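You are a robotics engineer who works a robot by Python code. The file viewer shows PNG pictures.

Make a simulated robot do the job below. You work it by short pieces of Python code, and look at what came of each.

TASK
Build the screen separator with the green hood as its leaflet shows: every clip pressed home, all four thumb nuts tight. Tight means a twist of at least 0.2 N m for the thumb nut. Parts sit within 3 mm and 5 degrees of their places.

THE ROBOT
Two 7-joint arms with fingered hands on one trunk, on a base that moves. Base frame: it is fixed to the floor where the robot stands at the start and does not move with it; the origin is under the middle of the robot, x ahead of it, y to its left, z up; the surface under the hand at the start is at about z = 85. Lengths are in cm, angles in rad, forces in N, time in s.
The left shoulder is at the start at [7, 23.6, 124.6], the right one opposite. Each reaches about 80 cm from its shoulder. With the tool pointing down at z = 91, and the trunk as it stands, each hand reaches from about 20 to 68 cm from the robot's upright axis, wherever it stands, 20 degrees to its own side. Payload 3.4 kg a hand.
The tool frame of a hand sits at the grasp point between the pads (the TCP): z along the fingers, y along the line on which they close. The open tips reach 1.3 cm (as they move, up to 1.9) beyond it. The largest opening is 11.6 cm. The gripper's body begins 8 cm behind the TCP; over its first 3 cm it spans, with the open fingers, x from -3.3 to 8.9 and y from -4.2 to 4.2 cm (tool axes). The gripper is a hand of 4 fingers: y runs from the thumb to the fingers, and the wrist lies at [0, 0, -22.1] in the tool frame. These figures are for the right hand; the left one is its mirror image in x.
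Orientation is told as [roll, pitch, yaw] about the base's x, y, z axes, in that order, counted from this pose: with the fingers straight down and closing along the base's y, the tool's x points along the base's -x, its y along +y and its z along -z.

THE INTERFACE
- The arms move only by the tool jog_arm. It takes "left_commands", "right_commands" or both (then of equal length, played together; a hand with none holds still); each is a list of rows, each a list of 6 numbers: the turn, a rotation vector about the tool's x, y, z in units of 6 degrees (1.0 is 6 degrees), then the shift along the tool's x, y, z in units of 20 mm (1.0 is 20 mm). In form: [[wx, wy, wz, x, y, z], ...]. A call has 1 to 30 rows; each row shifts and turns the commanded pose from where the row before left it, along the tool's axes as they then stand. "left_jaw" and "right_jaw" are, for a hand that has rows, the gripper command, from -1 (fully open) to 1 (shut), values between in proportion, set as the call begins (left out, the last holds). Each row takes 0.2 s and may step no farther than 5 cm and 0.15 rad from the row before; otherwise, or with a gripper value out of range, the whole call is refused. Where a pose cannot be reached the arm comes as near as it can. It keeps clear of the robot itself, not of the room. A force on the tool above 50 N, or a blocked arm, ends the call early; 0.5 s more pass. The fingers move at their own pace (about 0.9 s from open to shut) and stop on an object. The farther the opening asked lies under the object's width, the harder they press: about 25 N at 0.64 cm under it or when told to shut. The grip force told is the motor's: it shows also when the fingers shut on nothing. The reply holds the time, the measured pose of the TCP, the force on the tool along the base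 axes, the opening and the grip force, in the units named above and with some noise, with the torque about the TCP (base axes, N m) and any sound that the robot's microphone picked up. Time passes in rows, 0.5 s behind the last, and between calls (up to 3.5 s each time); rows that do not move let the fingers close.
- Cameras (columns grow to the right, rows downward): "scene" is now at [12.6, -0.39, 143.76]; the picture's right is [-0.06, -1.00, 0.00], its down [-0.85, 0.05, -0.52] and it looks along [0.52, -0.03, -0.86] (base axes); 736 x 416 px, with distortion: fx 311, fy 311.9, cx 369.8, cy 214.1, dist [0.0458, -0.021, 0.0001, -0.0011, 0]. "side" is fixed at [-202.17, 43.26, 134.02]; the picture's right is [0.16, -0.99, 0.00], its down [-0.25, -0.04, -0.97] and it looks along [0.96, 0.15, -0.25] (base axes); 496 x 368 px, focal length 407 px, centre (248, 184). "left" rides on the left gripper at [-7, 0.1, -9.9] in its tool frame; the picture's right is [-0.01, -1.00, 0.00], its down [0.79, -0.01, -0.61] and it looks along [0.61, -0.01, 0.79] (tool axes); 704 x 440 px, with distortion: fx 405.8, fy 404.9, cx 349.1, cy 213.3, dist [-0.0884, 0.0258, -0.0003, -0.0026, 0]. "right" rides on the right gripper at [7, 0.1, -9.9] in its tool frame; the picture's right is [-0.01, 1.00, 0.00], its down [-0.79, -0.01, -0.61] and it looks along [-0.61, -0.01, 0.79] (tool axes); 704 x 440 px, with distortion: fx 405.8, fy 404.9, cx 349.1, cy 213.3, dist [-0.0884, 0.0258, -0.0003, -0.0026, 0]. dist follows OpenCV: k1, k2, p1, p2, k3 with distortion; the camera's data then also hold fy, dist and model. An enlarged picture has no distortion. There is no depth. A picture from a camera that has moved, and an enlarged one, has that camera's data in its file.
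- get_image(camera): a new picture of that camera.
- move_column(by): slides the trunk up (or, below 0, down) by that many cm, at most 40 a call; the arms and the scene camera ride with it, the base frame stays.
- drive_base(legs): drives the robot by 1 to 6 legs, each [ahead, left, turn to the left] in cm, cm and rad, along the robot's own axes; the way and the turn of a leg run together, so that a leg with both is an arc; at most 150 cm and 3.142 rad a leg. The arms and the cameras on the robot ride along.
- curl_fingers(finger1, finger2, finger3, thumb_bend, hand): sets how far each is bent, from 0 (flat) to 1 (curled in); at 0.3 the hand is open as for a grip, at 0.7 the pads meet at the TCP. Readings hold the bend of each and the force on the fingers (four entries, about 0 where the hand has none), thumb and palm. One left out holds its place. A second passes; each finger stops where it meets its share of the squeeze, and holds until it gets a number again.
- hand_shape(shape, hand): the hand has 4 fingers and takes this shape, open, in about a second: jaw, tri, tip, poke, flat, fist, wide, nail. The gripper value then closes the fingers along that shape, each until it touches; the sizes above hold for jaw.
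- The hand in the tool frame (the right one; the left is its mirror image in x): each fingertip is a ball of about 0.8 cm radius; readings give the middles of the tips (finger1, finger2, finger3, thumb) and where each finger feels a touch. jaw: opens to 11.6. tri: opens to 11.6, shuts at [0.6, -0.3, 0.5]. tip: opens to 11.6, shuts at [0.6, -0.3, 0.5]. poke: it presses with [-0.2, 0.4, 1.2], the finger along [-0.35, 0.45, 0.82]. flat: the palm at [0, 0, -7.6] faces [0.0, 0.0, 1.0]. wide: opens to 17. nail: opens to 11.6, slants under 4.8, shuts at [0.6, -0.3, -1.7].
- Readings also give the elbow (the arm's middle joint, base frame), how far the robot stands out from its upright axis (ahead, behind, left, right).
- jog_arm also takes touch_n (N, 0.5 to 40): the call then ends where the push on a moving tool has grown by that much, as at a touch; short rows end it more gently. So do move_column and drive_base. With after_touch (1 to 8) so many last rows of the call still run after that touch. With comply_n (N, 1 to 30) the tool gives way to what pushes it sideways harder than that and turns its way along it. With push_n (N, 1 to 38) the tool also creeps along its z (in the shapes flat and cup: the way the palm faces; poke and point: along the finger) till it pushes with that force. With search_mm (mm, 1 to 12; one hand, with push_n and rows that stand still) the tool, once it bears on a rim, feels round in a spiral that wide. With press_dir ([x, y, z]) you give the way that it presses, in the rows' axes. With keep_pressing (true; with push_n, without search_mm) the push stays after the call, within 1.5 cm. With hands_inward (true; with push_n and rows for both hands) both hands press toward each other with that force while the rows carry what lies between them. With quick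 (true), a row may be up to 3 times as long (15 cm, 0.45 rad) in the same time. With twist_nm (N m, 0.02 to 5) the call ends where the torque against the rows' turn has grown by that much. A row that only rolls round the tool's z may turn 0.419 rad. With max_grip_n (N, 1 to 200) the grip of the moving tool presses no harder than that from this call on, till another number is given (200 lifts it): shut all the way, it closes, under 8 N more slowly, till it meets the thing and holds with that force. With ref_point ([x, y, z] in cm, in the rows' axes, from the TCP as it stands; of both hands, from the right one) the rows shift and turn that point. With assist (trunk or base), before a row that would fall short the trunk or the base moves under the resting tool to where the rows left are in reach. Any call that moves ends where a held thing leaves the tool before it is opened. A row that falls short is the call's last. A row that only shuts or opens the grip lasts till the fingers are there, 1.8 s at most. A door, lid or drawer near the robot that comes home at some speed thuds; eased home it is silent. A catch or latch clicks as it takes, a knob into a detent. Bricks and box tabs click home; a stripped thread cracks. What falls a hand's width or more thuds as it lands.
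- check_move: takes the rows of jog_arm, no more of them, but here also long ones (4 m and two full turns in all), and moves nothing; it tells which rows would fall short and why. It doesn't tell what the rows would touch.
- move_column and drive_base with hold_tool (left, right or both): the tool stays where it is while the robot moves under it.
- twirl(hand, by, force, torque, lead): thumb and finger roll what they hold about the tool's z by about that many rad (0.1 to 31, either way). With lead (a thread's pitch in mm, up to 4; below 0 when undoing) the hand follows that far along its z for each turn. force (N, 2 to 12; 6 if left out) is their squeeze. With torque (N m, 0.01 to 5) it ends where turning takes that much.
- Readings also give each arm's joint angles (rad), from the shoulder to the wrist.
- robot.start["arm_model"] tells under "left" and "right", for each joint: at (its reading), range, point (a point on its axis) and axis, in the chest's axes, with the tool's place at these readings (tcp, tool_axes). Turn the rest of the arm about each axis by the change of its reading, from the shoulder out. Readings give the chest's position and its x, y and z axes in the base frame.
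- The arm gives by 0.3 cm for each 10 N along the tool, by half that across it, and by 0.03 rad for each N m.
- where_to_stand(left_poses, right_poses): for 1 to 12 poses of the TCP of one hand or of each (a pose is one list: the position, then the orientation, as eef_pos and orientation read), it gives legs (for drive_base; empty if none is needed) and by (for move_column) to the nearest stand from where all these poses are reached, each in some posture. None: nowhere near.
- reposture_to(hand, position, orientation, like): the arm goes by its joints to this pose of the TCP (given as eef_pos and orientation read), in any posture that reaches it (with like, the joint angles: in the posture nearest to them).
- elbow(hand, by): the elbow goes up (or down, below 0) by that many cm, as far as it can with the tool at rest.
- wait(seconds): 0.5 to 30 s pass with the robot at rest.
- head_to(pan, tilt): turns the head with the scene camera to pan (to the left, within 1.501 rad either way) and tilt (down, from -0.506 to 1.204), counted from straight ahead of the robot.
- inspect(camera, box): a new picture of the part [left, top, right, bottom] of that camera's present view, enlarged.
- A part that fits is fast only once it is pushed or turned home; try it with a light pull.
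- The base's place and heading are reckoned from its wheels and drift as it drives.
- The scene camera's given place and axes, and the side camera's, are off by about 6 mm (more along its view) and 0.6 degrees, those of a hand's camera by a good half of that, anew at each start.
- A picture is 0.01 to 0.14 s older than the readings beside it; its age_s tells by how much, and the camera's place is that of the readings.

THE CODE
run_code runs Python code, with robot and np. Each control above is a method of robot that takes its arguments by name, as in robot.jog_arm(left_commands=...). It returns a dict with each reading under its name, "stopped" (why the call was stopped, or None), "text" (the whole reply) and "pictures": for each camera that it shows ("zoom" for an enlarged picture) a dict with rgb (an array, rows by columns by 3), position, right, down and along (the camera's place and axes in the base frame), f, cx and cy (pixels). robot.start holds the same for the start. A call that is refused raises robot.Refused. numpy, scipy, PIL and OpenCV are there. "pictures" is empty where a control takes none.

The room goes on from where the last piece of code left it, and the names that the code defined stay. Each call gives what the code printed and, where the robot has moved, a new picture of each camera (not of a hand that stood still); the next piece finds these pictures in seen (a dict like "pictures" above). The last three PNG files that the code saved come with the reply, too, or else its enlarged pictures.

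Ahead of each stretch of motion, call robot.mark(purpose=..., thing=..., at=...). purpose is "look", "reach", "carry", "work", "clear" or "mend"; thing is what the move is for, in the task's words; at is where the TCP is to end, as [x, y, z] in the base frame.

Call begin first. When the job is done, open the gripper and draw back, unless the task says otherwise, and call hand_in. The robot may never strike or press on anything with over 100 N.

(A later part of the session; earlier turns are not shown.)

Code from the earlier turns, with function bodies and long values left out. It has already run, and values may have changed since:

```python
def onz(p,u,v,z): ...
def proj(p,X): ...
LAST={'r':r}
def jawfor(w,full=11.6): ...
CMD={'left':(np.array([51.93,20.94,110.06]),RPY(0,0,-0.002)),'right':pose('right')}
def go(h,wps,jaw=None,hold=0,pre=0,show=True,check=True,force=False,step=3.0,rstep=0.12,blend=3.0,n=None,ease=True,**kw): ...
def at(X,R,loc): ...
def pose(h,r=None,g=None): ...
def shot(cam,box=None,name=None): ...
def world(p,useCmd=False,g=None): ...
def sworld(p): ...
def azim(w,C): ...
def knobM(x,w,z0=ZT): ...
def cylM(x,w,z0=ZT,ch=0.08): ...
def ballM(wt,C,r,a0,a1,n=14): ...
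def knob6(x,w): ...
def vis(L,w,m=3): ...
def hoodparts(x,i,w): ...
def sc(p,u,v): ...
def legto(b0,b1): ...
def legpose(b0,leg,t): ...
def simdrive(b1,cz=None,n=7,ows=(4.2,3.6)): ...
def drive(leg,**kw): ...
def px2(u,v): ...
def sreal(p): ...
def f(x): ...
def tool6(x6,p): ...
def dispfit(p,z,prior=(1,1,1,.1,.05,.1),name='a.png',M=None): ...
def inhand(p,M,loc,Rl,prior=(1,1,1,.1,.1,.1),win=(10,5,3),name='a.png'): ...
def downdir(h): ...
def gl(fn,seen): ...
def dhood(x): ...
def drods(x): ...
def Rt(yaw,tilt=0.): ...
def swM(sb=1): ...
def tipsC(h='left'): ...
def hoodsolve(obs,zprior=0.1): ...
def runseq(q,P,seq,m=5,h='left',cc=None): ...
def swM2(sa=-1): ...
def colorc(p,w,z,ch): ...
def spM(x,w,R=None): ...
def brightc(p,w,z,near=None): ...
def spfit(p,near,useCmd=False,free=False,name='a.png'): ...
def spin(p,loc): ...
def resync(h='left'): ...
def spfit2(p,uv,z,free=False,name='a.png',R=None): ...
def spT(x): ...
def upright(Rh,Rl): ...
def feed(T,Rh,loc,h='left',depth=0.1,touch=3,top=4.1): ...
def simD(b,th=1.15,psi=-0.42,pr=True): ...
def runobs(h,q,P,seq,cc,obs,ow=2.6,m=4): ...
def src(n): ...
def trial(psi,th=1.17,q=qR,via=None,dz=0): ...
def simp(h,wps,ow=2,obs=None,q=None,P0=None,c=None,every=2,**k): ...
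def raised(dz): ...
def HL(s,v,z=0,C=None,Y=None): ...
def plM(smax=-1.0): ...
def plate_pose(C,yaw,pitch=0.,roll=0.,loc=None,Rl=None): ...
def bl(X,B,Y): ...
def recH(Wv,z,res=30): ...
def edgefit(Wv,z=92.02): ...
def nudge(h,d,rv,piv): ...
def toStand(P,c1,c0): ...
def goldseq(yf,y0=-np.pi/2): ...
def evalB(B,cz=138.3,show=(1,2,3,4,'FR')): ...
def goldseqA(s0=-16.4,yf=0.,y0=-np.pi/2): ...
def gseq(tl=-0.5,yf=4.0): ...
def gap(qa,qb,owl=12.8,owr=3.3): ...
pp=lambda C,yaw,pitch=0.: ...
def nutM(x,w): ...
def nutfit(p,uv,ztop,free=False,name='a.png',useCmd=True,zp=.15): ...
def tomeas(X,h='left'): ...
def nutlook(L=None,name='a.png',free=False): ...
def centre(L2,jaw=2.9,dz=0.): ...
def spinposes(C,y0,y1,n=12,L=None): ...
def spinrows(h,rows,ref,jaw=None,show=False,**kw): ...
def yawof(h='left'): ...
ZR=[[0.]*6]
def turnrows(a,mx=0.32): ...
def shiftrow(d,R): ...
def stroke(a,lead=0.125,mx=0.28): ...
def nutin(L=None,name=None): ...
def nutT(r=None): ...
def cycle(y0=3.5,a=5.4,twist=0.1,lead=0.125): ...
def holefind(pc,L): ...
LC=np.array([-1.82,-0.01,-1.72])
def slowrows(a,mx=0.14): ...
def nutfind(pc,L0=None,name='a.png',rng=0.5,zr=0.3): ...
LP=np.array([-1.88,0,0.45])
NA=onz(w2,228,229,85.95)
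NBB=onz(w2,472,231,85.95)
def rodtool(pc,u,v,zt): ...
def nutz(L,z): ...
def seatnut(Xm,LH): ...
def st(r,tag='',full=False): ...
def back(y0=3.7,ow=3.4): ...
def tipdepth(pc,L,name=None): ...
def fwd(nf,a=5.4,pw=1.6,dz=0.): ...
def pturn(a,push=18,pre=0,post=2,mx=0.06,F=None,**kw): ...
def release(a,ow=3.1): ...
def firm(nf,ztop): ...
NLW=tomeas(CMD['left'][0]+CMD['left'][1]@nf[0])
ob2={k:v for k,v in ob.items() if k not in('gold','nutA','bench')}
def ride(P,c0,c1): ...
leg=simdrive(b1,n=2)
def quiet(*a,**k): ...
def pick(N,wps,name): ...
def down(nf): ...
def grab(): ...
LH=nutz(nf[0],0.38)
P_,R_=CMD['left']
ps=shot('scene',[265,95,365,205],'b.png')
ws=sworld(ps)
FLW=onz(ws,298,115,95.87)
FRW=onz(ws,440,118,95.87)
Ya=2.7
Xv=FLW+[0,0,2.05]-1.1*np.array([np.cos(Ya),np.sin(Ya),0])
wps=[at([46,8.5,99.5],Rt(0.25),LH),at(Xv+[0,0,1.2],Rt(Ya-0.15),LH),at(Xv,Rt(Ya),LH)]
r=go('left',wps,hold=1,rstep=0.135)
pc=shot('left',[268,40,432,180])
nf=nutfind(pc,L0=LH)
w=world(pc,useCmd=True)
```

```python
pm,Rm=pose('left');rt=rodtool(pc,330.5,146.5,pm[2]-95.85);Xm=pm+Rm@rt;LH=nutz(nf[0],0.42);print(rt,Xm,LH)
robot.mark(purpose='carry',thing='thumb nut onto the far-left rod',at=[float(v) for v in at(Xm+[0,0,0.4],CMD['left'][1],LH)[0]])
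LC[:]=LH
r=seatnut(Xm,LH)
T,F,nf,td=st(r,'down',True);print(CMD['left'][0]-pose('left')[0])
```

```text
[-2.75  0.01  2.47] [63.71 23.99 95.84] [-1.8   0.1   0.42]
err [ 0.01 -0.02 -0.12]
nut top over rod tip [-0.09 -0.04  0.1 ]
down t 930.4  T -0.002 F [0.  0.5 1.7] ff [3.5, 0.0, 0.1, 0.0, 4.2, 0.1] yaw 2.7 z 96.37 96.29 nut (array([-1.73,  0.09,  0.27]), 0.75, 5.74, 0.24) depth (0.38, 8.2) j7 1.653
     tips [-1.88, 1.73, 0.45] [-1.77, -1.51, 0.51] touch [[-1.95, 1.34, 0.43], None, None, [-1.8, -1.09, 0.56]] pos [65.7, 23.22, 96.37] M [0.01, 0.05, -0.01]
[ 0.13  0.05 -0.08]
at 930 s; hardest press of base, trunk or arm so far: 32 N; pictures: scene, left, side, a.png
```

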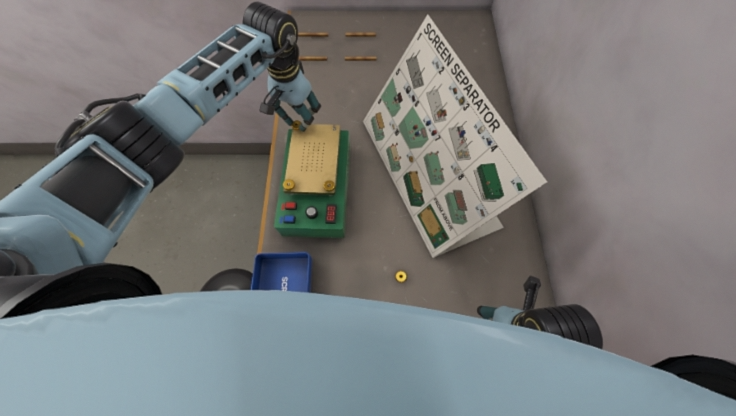

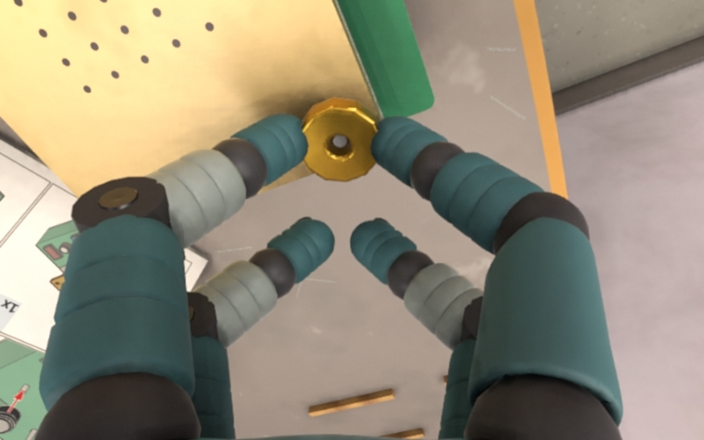

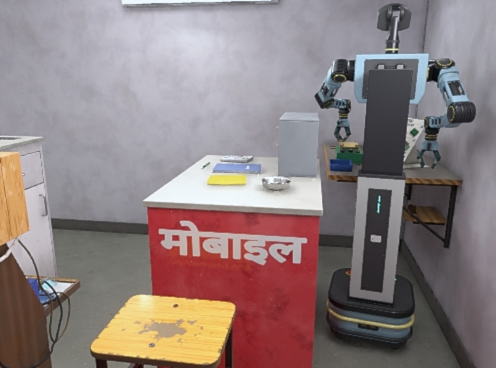

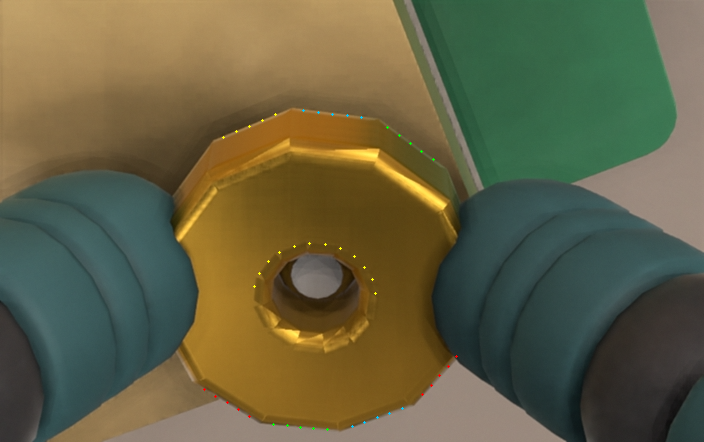

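```python
robot.mark(purpose='work',thing='thumb nut (far left), run down',at=[64.0,25.8,96.3])
LC[:]=[-1.76,0.08,0.4];R=CMD['left'][1]
print(robot.check_move(left_commands=[[0,0,1.4,0,0,0]]*30)['text'][:200])
r=spinrows('left',shiftrow([-0.06,-0.02,0],R)+stroke(4.4,0.0),LC,jaw=jawfor(1.5),quick=True)
T,F,nf,td=st(r,'end');assert np.abs(F).max()<7
LC[:]=[-1.85,0.0,0.45]
T,F,nf,td=back()
```

```text
every row is in reach
left fingertips at the last pose, as now bent (base frame): [[67.3, 21.1, 95.8], [67.2, 25.0, 96.0], [65.1, 25.3, 96.0], [64.1, 21.7, 95.8]]
end t 934.7  T 0.076 F [ 0.2  0.  -1.4] ff [4.9, 0.0, 0.0, 0.0, 5.5, 0.0] yaw -1.7 z 96.32 96.29 nut (array([-1.68,  0.02,  0.24]), 0.35, 6.3, 0.32) depth (0.3, 11.6) j7 -2.642
open t 939.2  T -0.017 F [-0.1  0.1  0.1] ff [0.0, 0.0, 0.1, 0.0, 0.0, 0.1] yaw -2.58 z 96.17 96.29 nut (array([-1.77, -0.12,  0.18]), 0.29, 6.27, 0.33) depth (0.31, 9.8) j7 2.592
at 939 s; hardest press of base, trunk or arm so far: 32 N; pictures: scene, left, side, a.png
```

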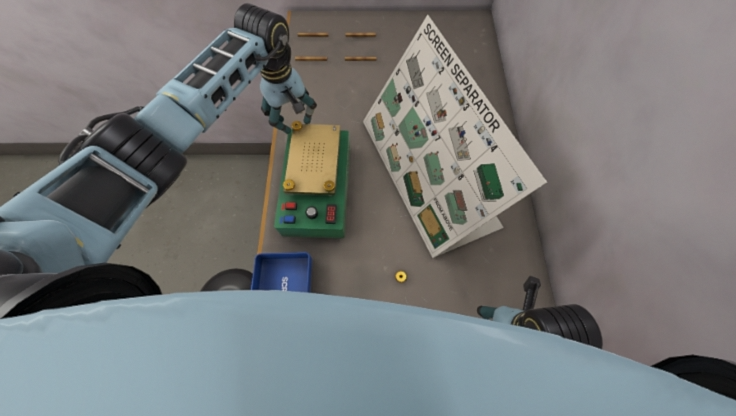

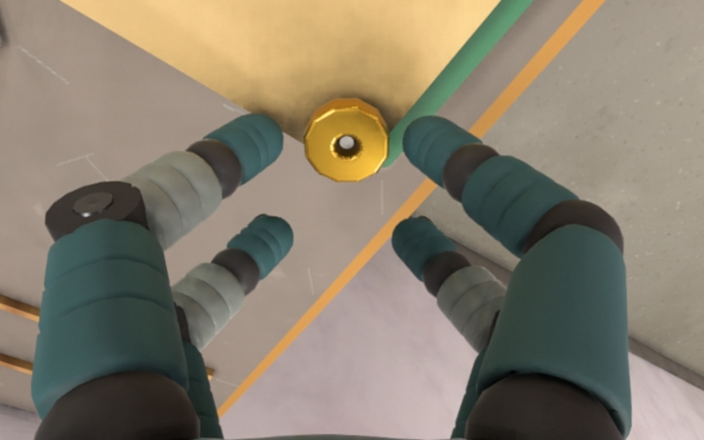

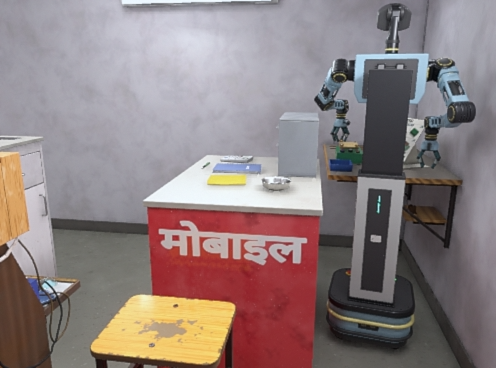

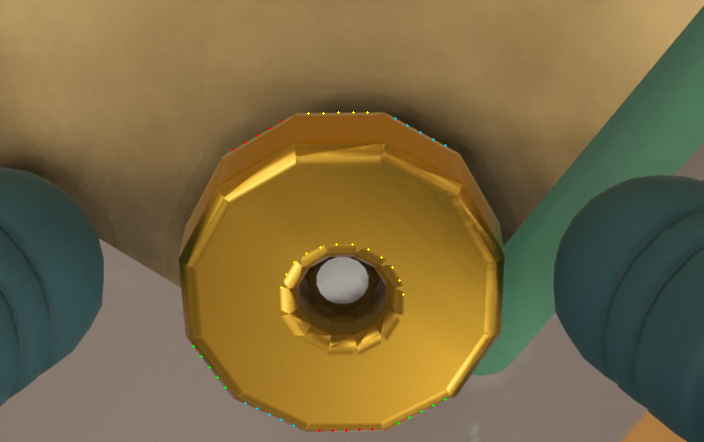

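```python
def fwd(nf,a=5.4,pw=1.55,dz=0.):
    R=CMD['left'][1];d=nf[0]-LC;d[2]=0;assert np.abs(d).max()<0.45,d
    d=d*0.7;d[2]=dz
    r=spinrows('left',shiftrow(R@d,R)+ZR+stroke(a,0.0),LC,jaw=jawfor(pw),quick=True)
    assert not r['stopped'],r['stopped']
    return st(r,'end')
def back(y0=3.7,ow=3.4):
    yw=yawof();yw=yw+2*np.pi if yw<-2.15 else yw
    r=spinrows('left',ZR+turnrows(-(y0-yw),0.38),LC,jaw=jawfor(ow),quick=True)
    assert not r['stopped'],r['stopped']
    return st(r,'open')
T,F,nf,td=fwd(nf,5.65,dz=-0.08);assert np.abs(F).max()<7
T,F,nf,td=back(3.95);assert nf[2]>5
T,F,nf,td=fwd(nf,5.9);assert np.abs(F).max()<7
T,F,nf,td=back(3.95)
```

```text
end t 944.5  T 0.039 F [1.3 0.2 0.4] ff [8.8, 0.0, 0.0, 0.0, 8.2, 0.0] yaw -1.95 z 96.24 96.37 nut (array([-1.78, -0.01,  0.32]), 0.33, 6.2, -0.09) depth (0.2, 12.2) j7 -2.904
open t 949.4  T 0.015 F [0.6 0.2 0.8] ff [0.1, 0.1, 0.0, 0.0, 0.0, 0.1] yaw -2.33 z 96.29 96.37 nut (array([-1.68,  0.  ,  0.41]), 0.73, 6.22, 0.42) depth (0.2, 12.0) j7 2.841
end t 955.0  T 0.005 F [-1.1 -2.  -0.1] ff [3.7, 0.1, 0.1, 0.1, 4.9, 0.1] yaw -1.95 z 96.38 96.37 nut (array([-1.74,  0.08,  0.63]), 0.94, 6.21, 0.07) depth (0.07, 12.2) j7 -2.909
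open t 959.8  T -0.019 F [ 0.8  0.1 -0.4] ff [0.1, 0.0, 0.0, 0.1, 0.0, 0.0] yaw -2.33 z 96.21 96.37 nut (array([-1.89,  0.02,  0.45]), 0.47, 6.32, 0.07) depth (0.12, 12.2) j7 2.836
at 960 s; hardest press of base, trunk or arm so far: 32 N; pictures: scene, left, side, a.png
```

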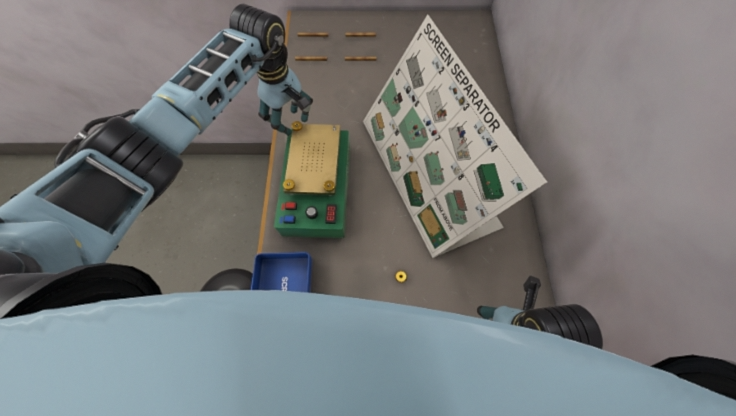

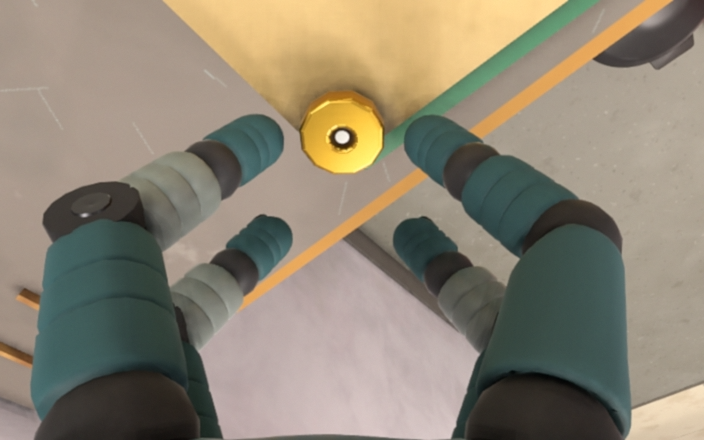

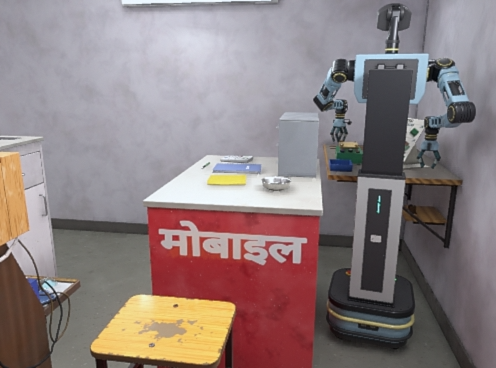

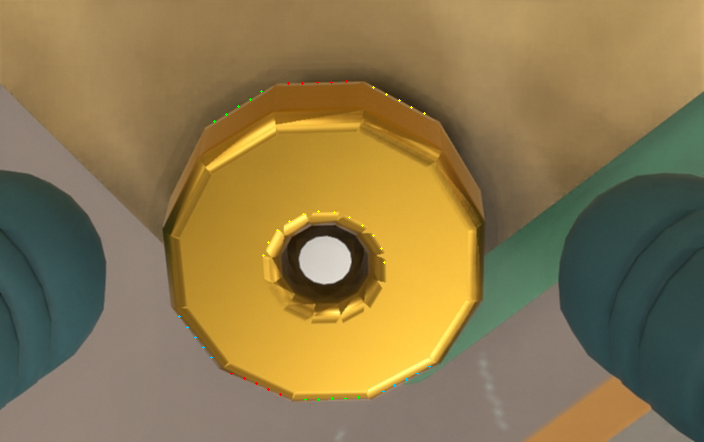

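```python
T,F,nf,td=fwd(nf,5.9,pw=1.45);assert np.abs(F).max()<8
T,F,nf,td=back(3.95,3.2)
```

```text
end t 965.7  T 0.022 F [-4.9 -3.1  0.1] ff [8.0, 0.0, 0.1, 0.1, 10.5, 0.1] yaw -1.95 z 96.28 96.37 nut (array([-1.8 , -0.03,  0.62]), 0.66, 6.22, 0.25) depth (0.0, 12.1) j7 -2.925
open t 971.4  T -0.028 F [ 0.3 -0.3 -0.5] ff [0.0, 0.0, 0.0, 0.1, 0.0, 0.1] yaw -2.33 z 96.25 96.37 nut (array([-1.98,  0.07,  0.5 ]), 0.38, 6.32, 0.23) depth (0.04, 12.1) j7 2.857
at 971 s; hardest press of base, trunk or arm so far: 32 N; pictures: scene, left, side, a.png
```

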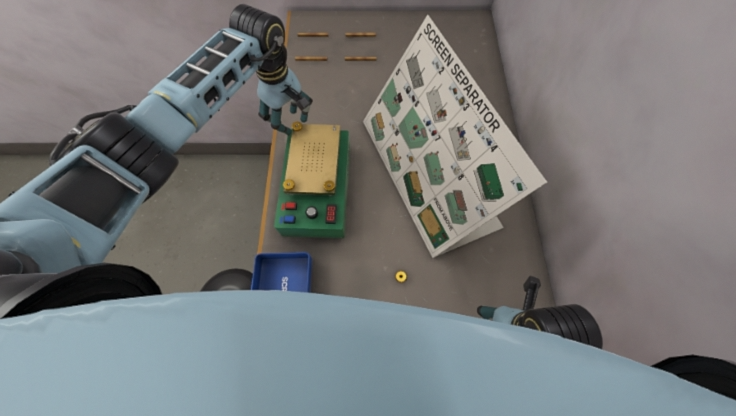

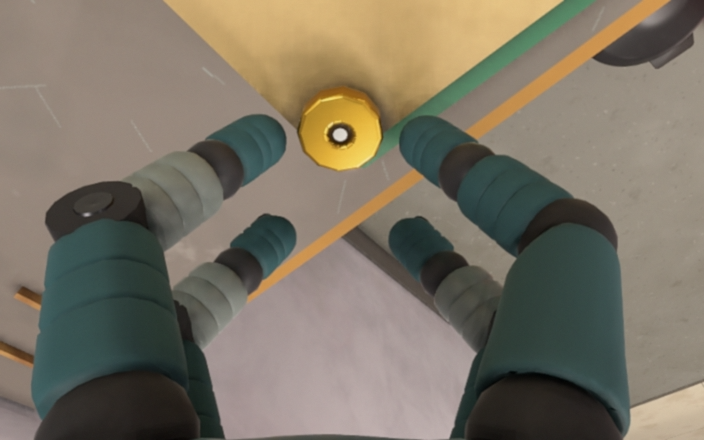

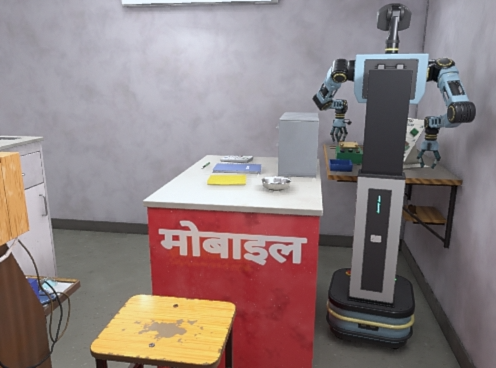

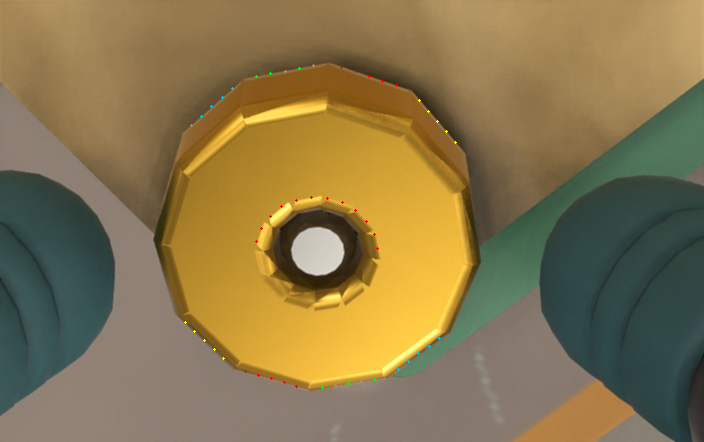

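```python
robot.mark(purpose='work',thing='thumb nut (far left), tighten',at=[62.5,25.3,96.5])
T,F,nf,td=firm(nf,95.74)
assert np.hypot(F[0],F[1])<5
r=pturn(3.7,11,pre=0,post=0,mx=0.13,F=F*0.7,twist_nm=0.25)
T,F,nf,td=st(r,'turn',True);print(r['stopped'])
```

```text
shift [-0.09  0.06 -0.19]
firm t 973.3  T 0.01 F [-0.5  1.8  4.7] ff [22.1, 0.1, 0.0, 0.1, 26.0, 0.0] yaw -2.33 z 96.8 96.56 nut (array([-1.82, -0.01,  0.89]), 0.28, 5.43, 0.1) depth (0.05, 11.5) j7 2.861
     tips [-1.85, 1.23, 0.22] [-1.9, -1.09, 0.25] touch [[-2.05, 1.18, 1.0], None, None, [-1.72, -1.17, 1.1]] pos [65.37, 25.28, 96.8] M [-0.07, 0.05, -0.02]
turn t 979.9  T 0.036 F [ 0.7  0.4 13.1] ff [26.1, 0.0, 0.0, 0.0, 23.5, 0.0] yaw 0.25 z 96.62 96.16 nut (array([-1.76, -0.02,  0.92]), 0.75, 5.33, 0.04) depth (-0.02, 7.1) j7 -0.599
     tips [-1.85, 1.23, 0.22] [-1.79, -1.09, 0.21] touch [[-2.09, 1.18, 1.0], None, None, [-1.67, -1.24, 1.07]] pos [62.27, 23.57, 96.62] M [0.06, -0.21, 0.04]
None
at 980 s; hardest press of base, trunk or arm so far: 32 N; pictures: scene, left, side, a.png
```

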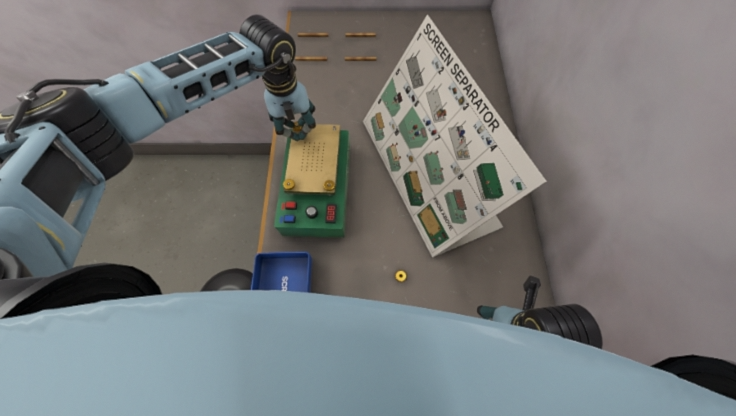

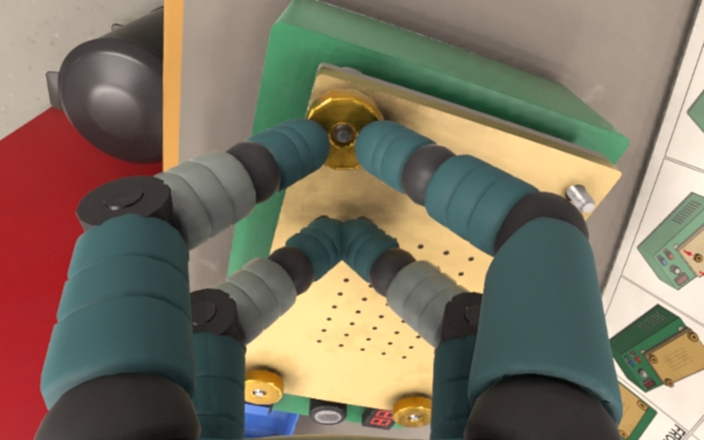

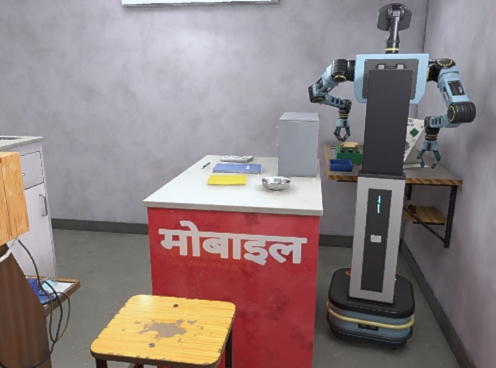

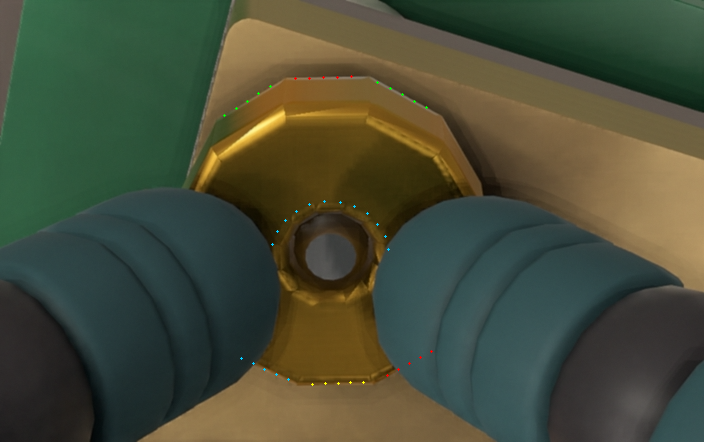

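```python
LC[:]=nutz(nf[0],0.85)
r=pturn(2.2,17,pre=0,post=0,mx=0.1,twist_nm=0.26)
T,F,nf,td=st(r,'turn',True);print(r['stopped'])
```

```text
turn t 984.9  T 0.081 F [-0.1  2.8 18. ] ff [27.9, 0.0, 0.0, 0.0, 29.5, 0.1] yaw -1.95 z 96.63 95.8 nut (array([-1.71,  0.02,  1.02]), 0.36, 5.75, 0.42) depth (-0.1, 11.8) j7 -2.904
     tips [-1.89, 1.21, 0.1] [-1.79, -1.09, 0.21] touch [[-2.06, 1.17, 1.06], None, None, [-1.68, -1.19, 0.97]] pos [64.83, 25.62, 96.63] M [-0.26, 0.16, 0.06]
None
at 985 s; hardest press of base, trunk or arm so far: 32 N; pictures: scene, left, side, a.png
```

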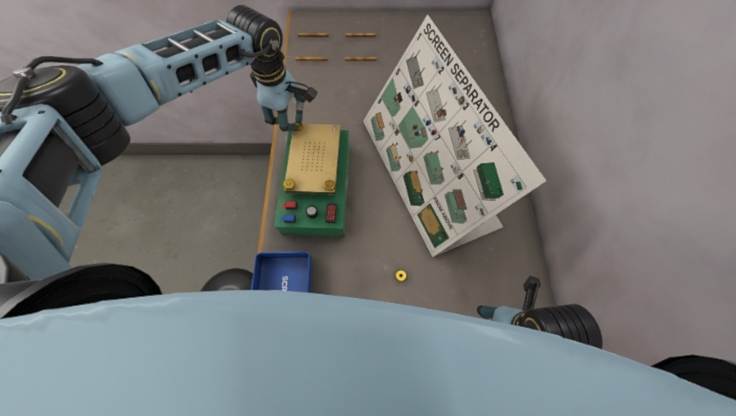

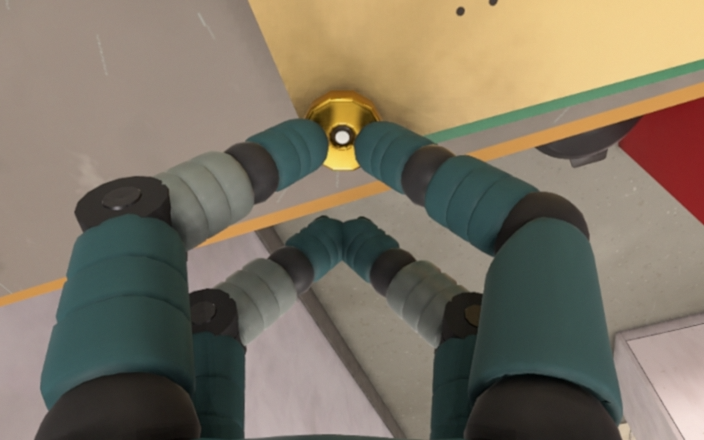

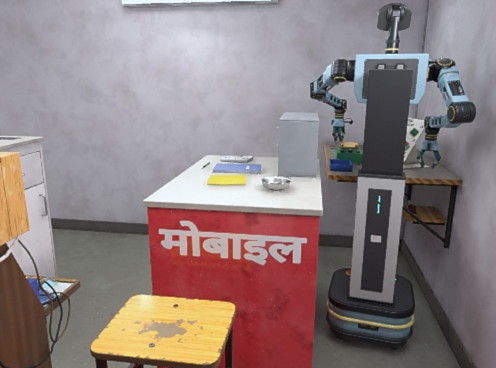

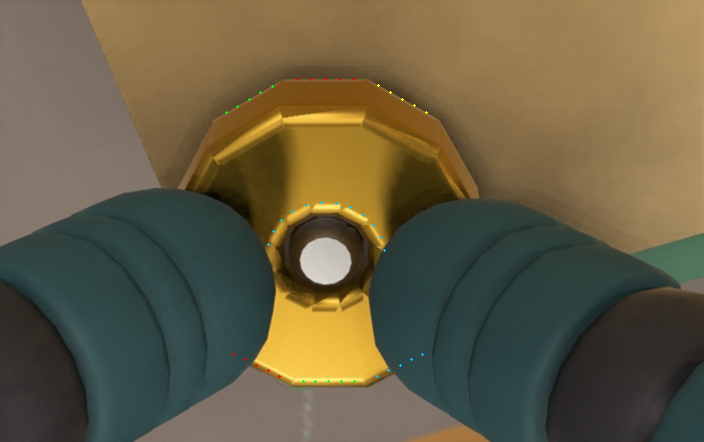

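```python
ZOFF=-0.05
T,F,nf,td=release(2.094);assert nf[2]>5
T,F,nf,td=firm(nf,95.66)
assert np.hypot(F[0],F[1])<5
r=pturn(1.0,17,pre=1,post=0,mx=0.09,F=F*0.7,twist_nm=0.3-min(T,0))
T,F,nf,td=st(r,'turn',True);print(r['stopped'])
```

```text
open t 987.4  T -0.003 F [-0.5  0.1  0.3] ff [0.1, 0.0, 0.0, 0.0, 0.1, 0.0] yaw 0.14 z 96.54 96.49 nut (array([-2.  ,  0.01,  0.72]), 0.76, 6.1, 0.45) depth (-0.07, 7.6) j7 -0.695
shift [-0.04  0.01  0.18]
firm t 989.2  T 0.0 F [-2.1 -0.8  0. ] ff [8.6, 0.0, 0.0, 0.1, 8.9, 0.0] yaw 0.14 z 96.33 96.31 nut (array([-2.1 ,  0.  ,  0.56]), 0.64, 5.76, 0.45) depth (-0.07, 7.2) j7 -0.698
     tips [-1.98, 1.75, 0.39] [-1.91, -1.7, 0.4] touch [[-2.09, 1.2, 0.55], None, None, [-2.09, -1.16, 0.53]] pos [61.99, 23.65, 96.33] M [-0.01, 0.03, -0.01]
turn t 994.1  T 0.212 F [-3.9  5.8 18.8] ff [34.1, 0.0, 0.0, 0.0, 26.9, 0.0] yaw -0.86 z 96.46 95.69 nut (array([-2.16,  0.02,  0.88]), 0.25, 5.13, 0.54) depth (-0.08, 9.0) j7 -1.728
     tips [-1.86, 1.22, 0.14] [-1.85, -1.25, 0.14] touch [[-2.02, 1.17, 0.96], None, None, [-2.18, -1.06, 0.86]] pos [62.65, 25.67, 96.46] M [-0.18, -0.21, 0.23]
None
at 994 s; hardest press of base, trunk or arm so far: 32 N; pictures: scene, left, side, a.png
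```

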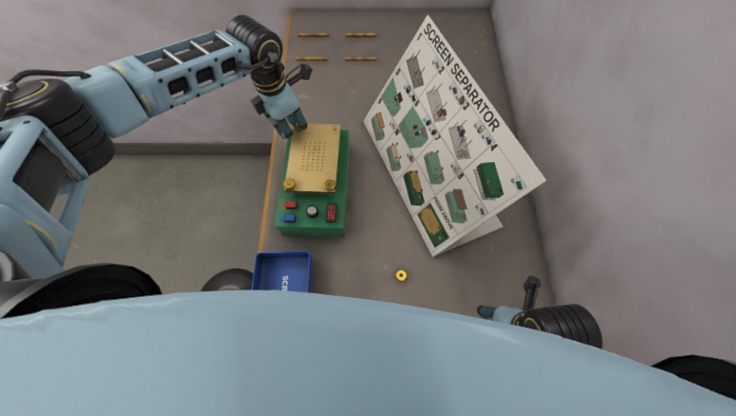

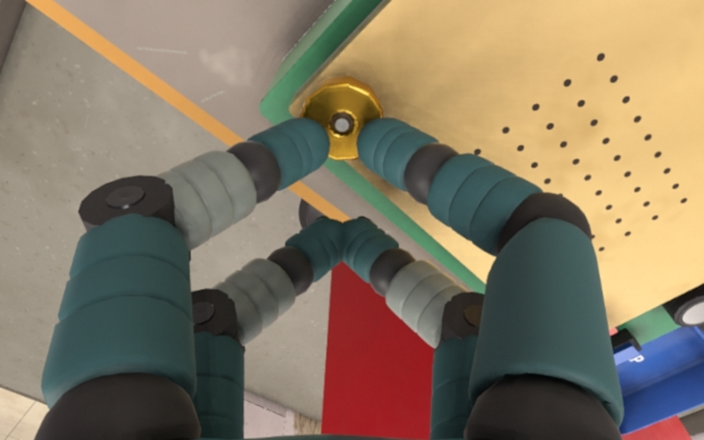

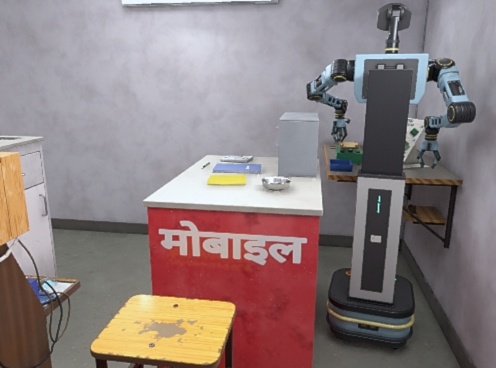

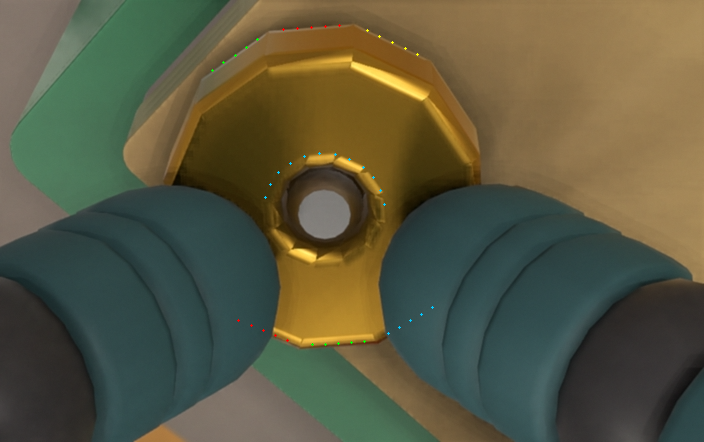

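```python
ZOFF=-0.1
T,F,nf,td=release(0.524,3.0);assert nf[2]>5
def firm(nf,ztop,g=1.0):
    R=CMD['left'][1];zt=0.5*(LAST['r']['left_eef_pos'][2]-ztop+nf[0][2]);L=nutz(nf[0],zt);d=(L-np.array([-1.85,0,0.7]))*[g,g,0.6];print('shift',d);assert np.abs(d).max()<0.5
    r=spinrows('left',shiftrow(R@d,R)+ZR*6,LC,jaw=1,max_grip_n=36)
    T,F,nf,td=st(r,'firm',True);LC[:]=nutz(nf[0],0.85);return T,F,nf,td
T,F,nf,td=firm(nf,95.68)
```

```text
open t 995.7  T 0.028 F [-0.1 -0.4 -0.2] ff [0.1, 0.0, 0.1, 0.1, 0.0, 0.0] yaw -0.33 z 96.57 96.46 nut (array([-1.95, -0.02,  0.71]), 0.53, 6.23, 0.05) depth (-0.04, 8.2) j7 -1.183
shift [-0.05 -0.02  0.06]
firm t 997.7  T 0.013 F [1.  0.6 5.5] ff [23.2, 0.1, 0.1, 0.1, 27.2, 0.0] yaw -0.33 z 96.64 96.4 nut (array([-1.94,  0.  ,  0.89]), 0.39, 5.3, 0.05) depth (-0.05, 7.2) j7 -1.183
     tips [-1.94, 1.04, 0.28] [-1.9, -1.04, 0.13] touch [[-1.87, 1.26, 1.08], None, None, [-1.95, -1.19, 1.09]] pos [62.15, 24.59, 96.64] M [-0.02, -0.09, 0.03]
at 998 s; hardest press of base, trunk or arm so far: 32 N; pictures: scene, left, side, a.png
```

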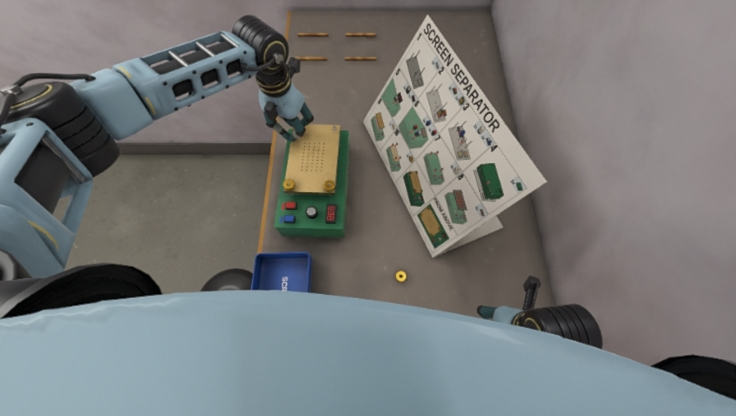

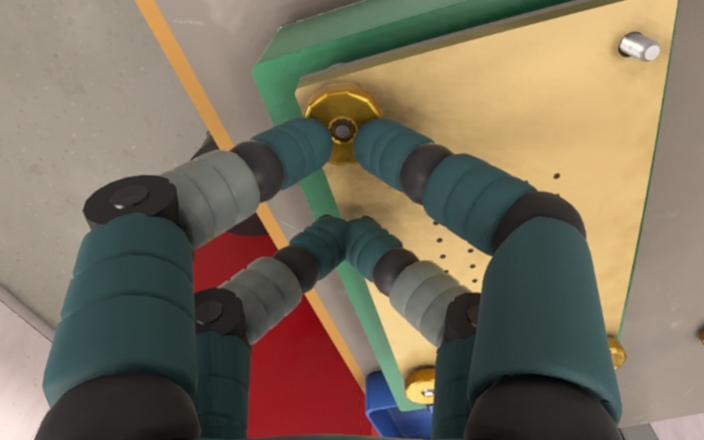

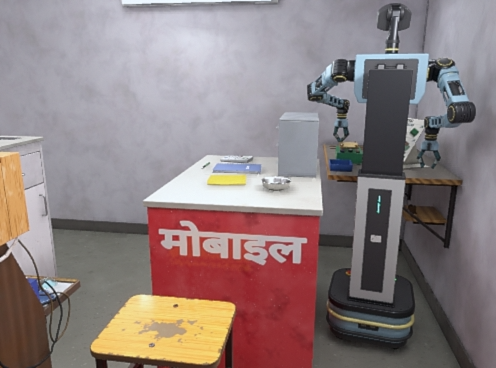

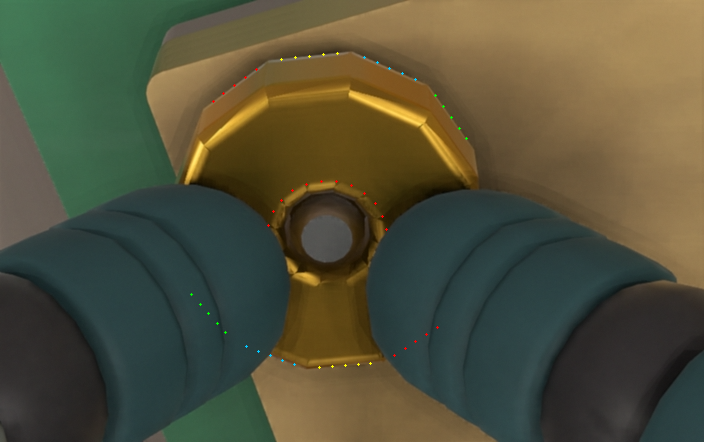

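```python
r=pturn(0.48,18,pre=2,post=0,mx=0.07,twist_nm=0.36)
T,F,nf,td=st(r,'turn',True);print(r['stopped'])
```

```text
turn t 1001.3  T 0.285 F [ 0.5  2.8 18.3] ff [34.0, 0.0, 0.0, 0.0, 31.4, 0.0] yaw -0.81 z 96.68 95.75 nut (array([-1.95,  0.03,  0.98]), 0.38, 5.25, 0.14) depth (-0.09, 8.7) j7 -1.677
     tips [-1.94, 1.04, 0.28] [-1.9, -1.04, 0.13] touch [[-2.27, 1.16, 1.15], None, None, [-1.72, -1.14, 1.13]] pos [62.75, 25.38, 96.68] M [-0.21, -0.27, 0.33]
None
at 1001 s; hardest press of base, trunk or arm so far: 32 N; pictures: scene, left, side, a.png
```

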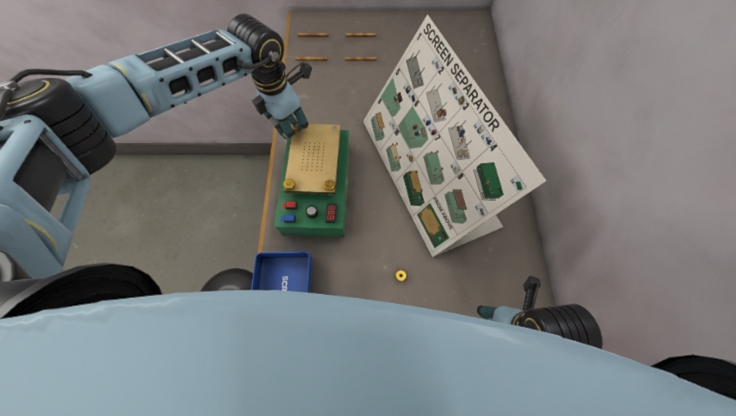

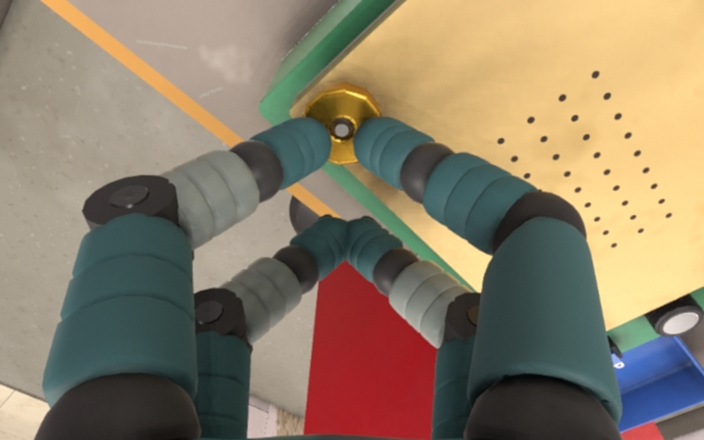

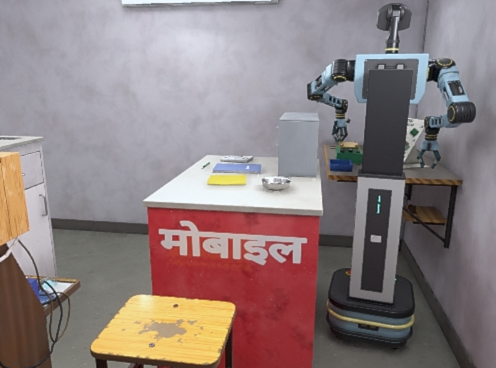

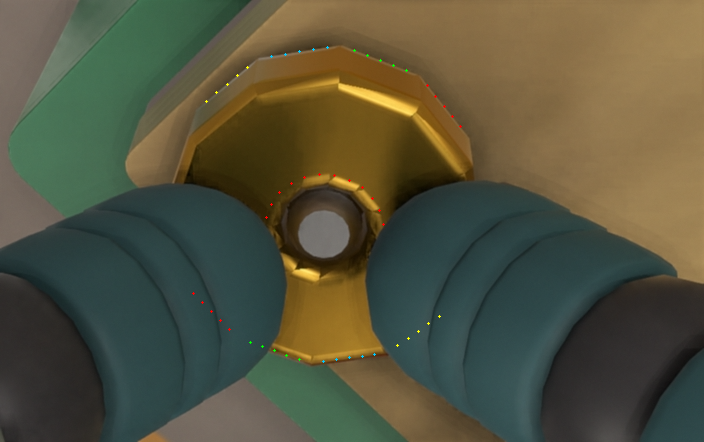

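```python
r=pturn(0.14,18,pre=0,post=0,mx=0.07,F=F*0.5)
T,F,nf,td=st(r,'turn',True);print(r['stopped'])
ps=shot('scene',[370,250,430,300],'b.png');ws=sworld(ps);print(proj(ws,NBB))
```

```text
turn t 1002.8  T 0.362 F [-0.4  3.  18.8] ff [34.3, 0.0, 0.0, 0.0, 32.2, 0.0] yaw -0.95 z 96.61 95.75 nut (array([-1.98,  0.03,  0.95]), 0.5, 5.26, 0.02) depth (-0.08, 9.6) j7 -1.827
     tips [-1.94, 1.04, 0.28] [-1.9, -1.04, 0.13] touch [[-2.15, 1.2, 1.13], None, None, [-1.76, -1.07, 1.14]] pos [62.8, 25.54, 96.61] M [-0.26, -0.22, 0.39]
None
[[374.47 212.44]]
at 1003 s; hardest press of base, trunk or arm so far: 32 N; pictures: scene, left, side, a.png, b.png
```

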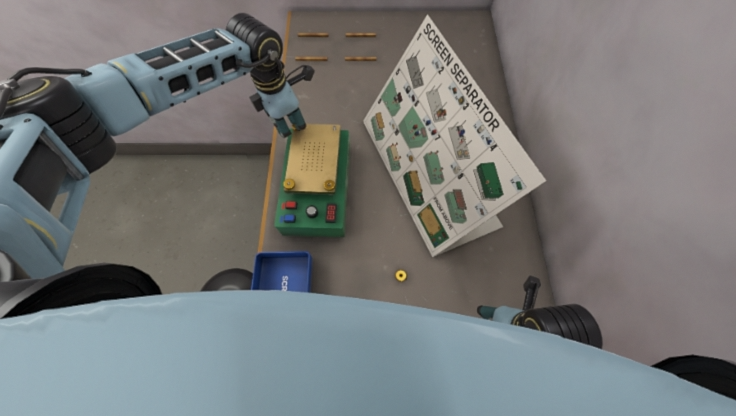

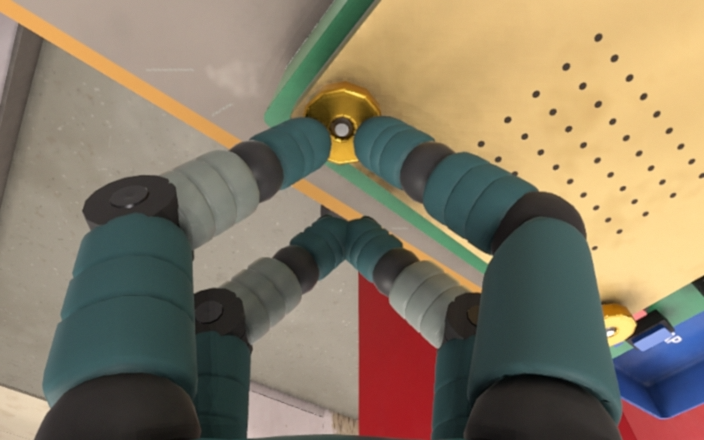

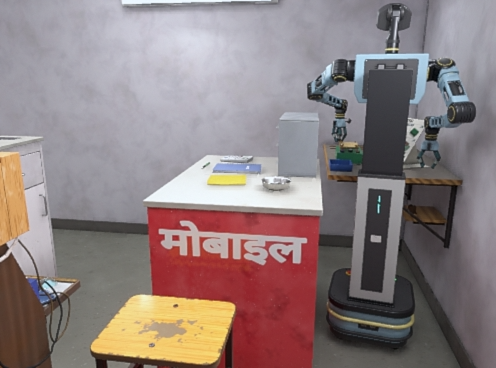

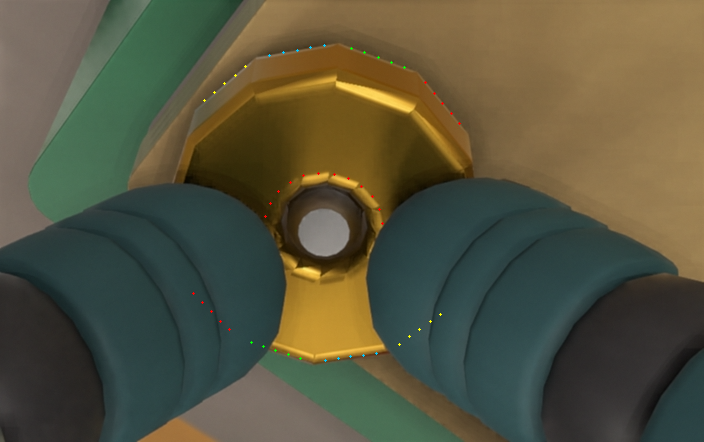

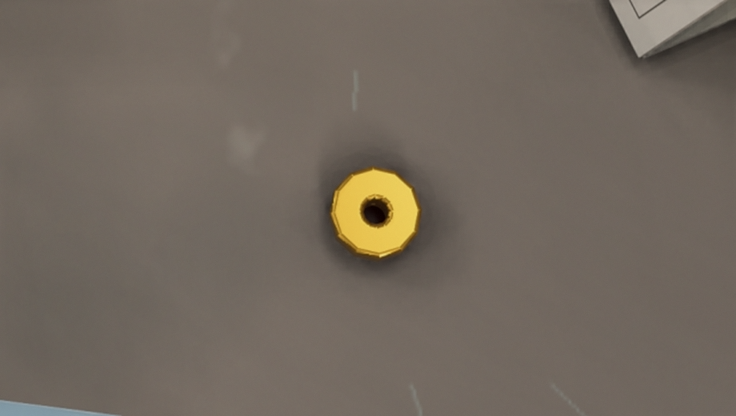

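```python
robot.mark(purpose='clear',thing='thumb nut (far left)',at=[62.5,25.5,97.0])
ZOFF=0.3
T,F,nf,td=release(0,3.6)
p0,Rc0=CMD['left']
wB=[(p0+[0,0,2.6],Rc0),at([43,7.5,98.5],Rt(-0.6),LP),at(NBB+[0,0,6],Rt(-0.3),LP),at(NBB+[0,0,1.8],Rt(-0.3),LP)]
q,P=simp('left',wB,ow=3.6,obs=ob2,every=2)
nf=pick(NBB,wB,'thumb nut (last)')
assert nf[2]>5
T,F,nf,td=down(nf)
```

```text
open t 1003.8  T -0.026 F [ 0.  -0.4 -1. ] ff [0.1, 0.1, 0.0, 0.1, 0.1, 0.0] yaw -0.95 z 97.01 96.86 nut (array([-2.07,  0.06,  1.22]), 0.35, 6.31, 0.05) depth (-0.07, 10.2) j7 -1.833
0 [62.4 25.6 98.4] [ 1.09  0.72 -1.38  1.25 -1.87  1.34 -1.83] el [ 38.  42. 128.] [23.4 11.9 37.4] lim 0.67 rods:2.3tip
2 [58.8 22.7 99.4] [ 1.08  0.76 -1.39  1.47 -1.91  1.37 -1.6 ] el [ 37.  43. 128.] [22.3 12.3 37.5] lim 0.63 rods:2.6tip
4 [54.3 19.1 99.3] [ 1.05  0.76 -1.41  1.65 -1.96  1.4  -1.35] el [ 37.  43. 128.] [20.7 12.3 37.2] lim 0.61 rods:4.4tip
6 [49.9 15.4 99.2] [ 1.02  0.73 -1.43  1.78 -2.02  1.43 -1.1 ] el [ 37.  43. 127.] [19.  11.8 36.8] lim 0.57 rods:2.2tip
8 [45.4 11.8 99. ] [ 0.98  0.65 -1.45  1.88 -2.09  1.48 -0.86] el [ 37.  41. 125.] [16.3 11.  36.1] lim 0.53 rods:2.5tip
10 [40.9  8.3 98.5] [ 0.94  0.56 -1.49  1.94 -2.16  1.52 -0.63] el [ 37.  38. 124.] [13.7  9.8 34.9] lim 0.48 
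12 [36.4  5.5 96.5] [ 0.86  0.45 -1.54  1.94 -2.26  1.54 -0.41] el [ 36.  36. 121.] [11.2  8.2 33.1] lim 0.47 
14 [31.9  2.7 94.2] [ 0.78  0.33 -1.6   1.9  -2.37  1.55 -0.21] el [ 35.  33. 119.] [ 9.3  6.3 30.6] lim 0.46 
16 [28.5  0.6 91.1] [ 0.7   0.23 -1.65  1.8  -2.46  1.52 -0.09] el [ 33.  31. 117.] [ 8.1  4.5 28.1] lim 0.4 
18 [28.2  0.4 88.2] [ 0.66  0.21 -1.68  1.71 -2.5   1.45 -0.1 ] el [ 32.  30. 116.] [ 8.1  4.  27.1] lim 0.36 table:1.9tip
1009.0 None [0.668, 0.216, -1.688, 1.723, -2.496, 1.447, -0.093] (array([-1.7 , -0.03,  2.46]), 0.55, 5.86, 0.01)
d [ 0.07 -0.03  1.85]
down t 1011.3 stopped in row 8 (left hand): the force on the tool changed by as much as was asked; the c T -0.005 F [-0.1  0.9  0.6] ff [0.4, 0.6, 0.0, 0.0, 0.0, 0.0] yaw -0.3 z 86.36 86.27 nut (array([-1.89,  0.01,  0.45]), 0.45, 6.12, 0.01) depth (0.64, 2.4) j7 -0.103
at 1011 s; hardest press of base, trunk or arm so far: 32 N; pictures: scene, left, side, a.png
```

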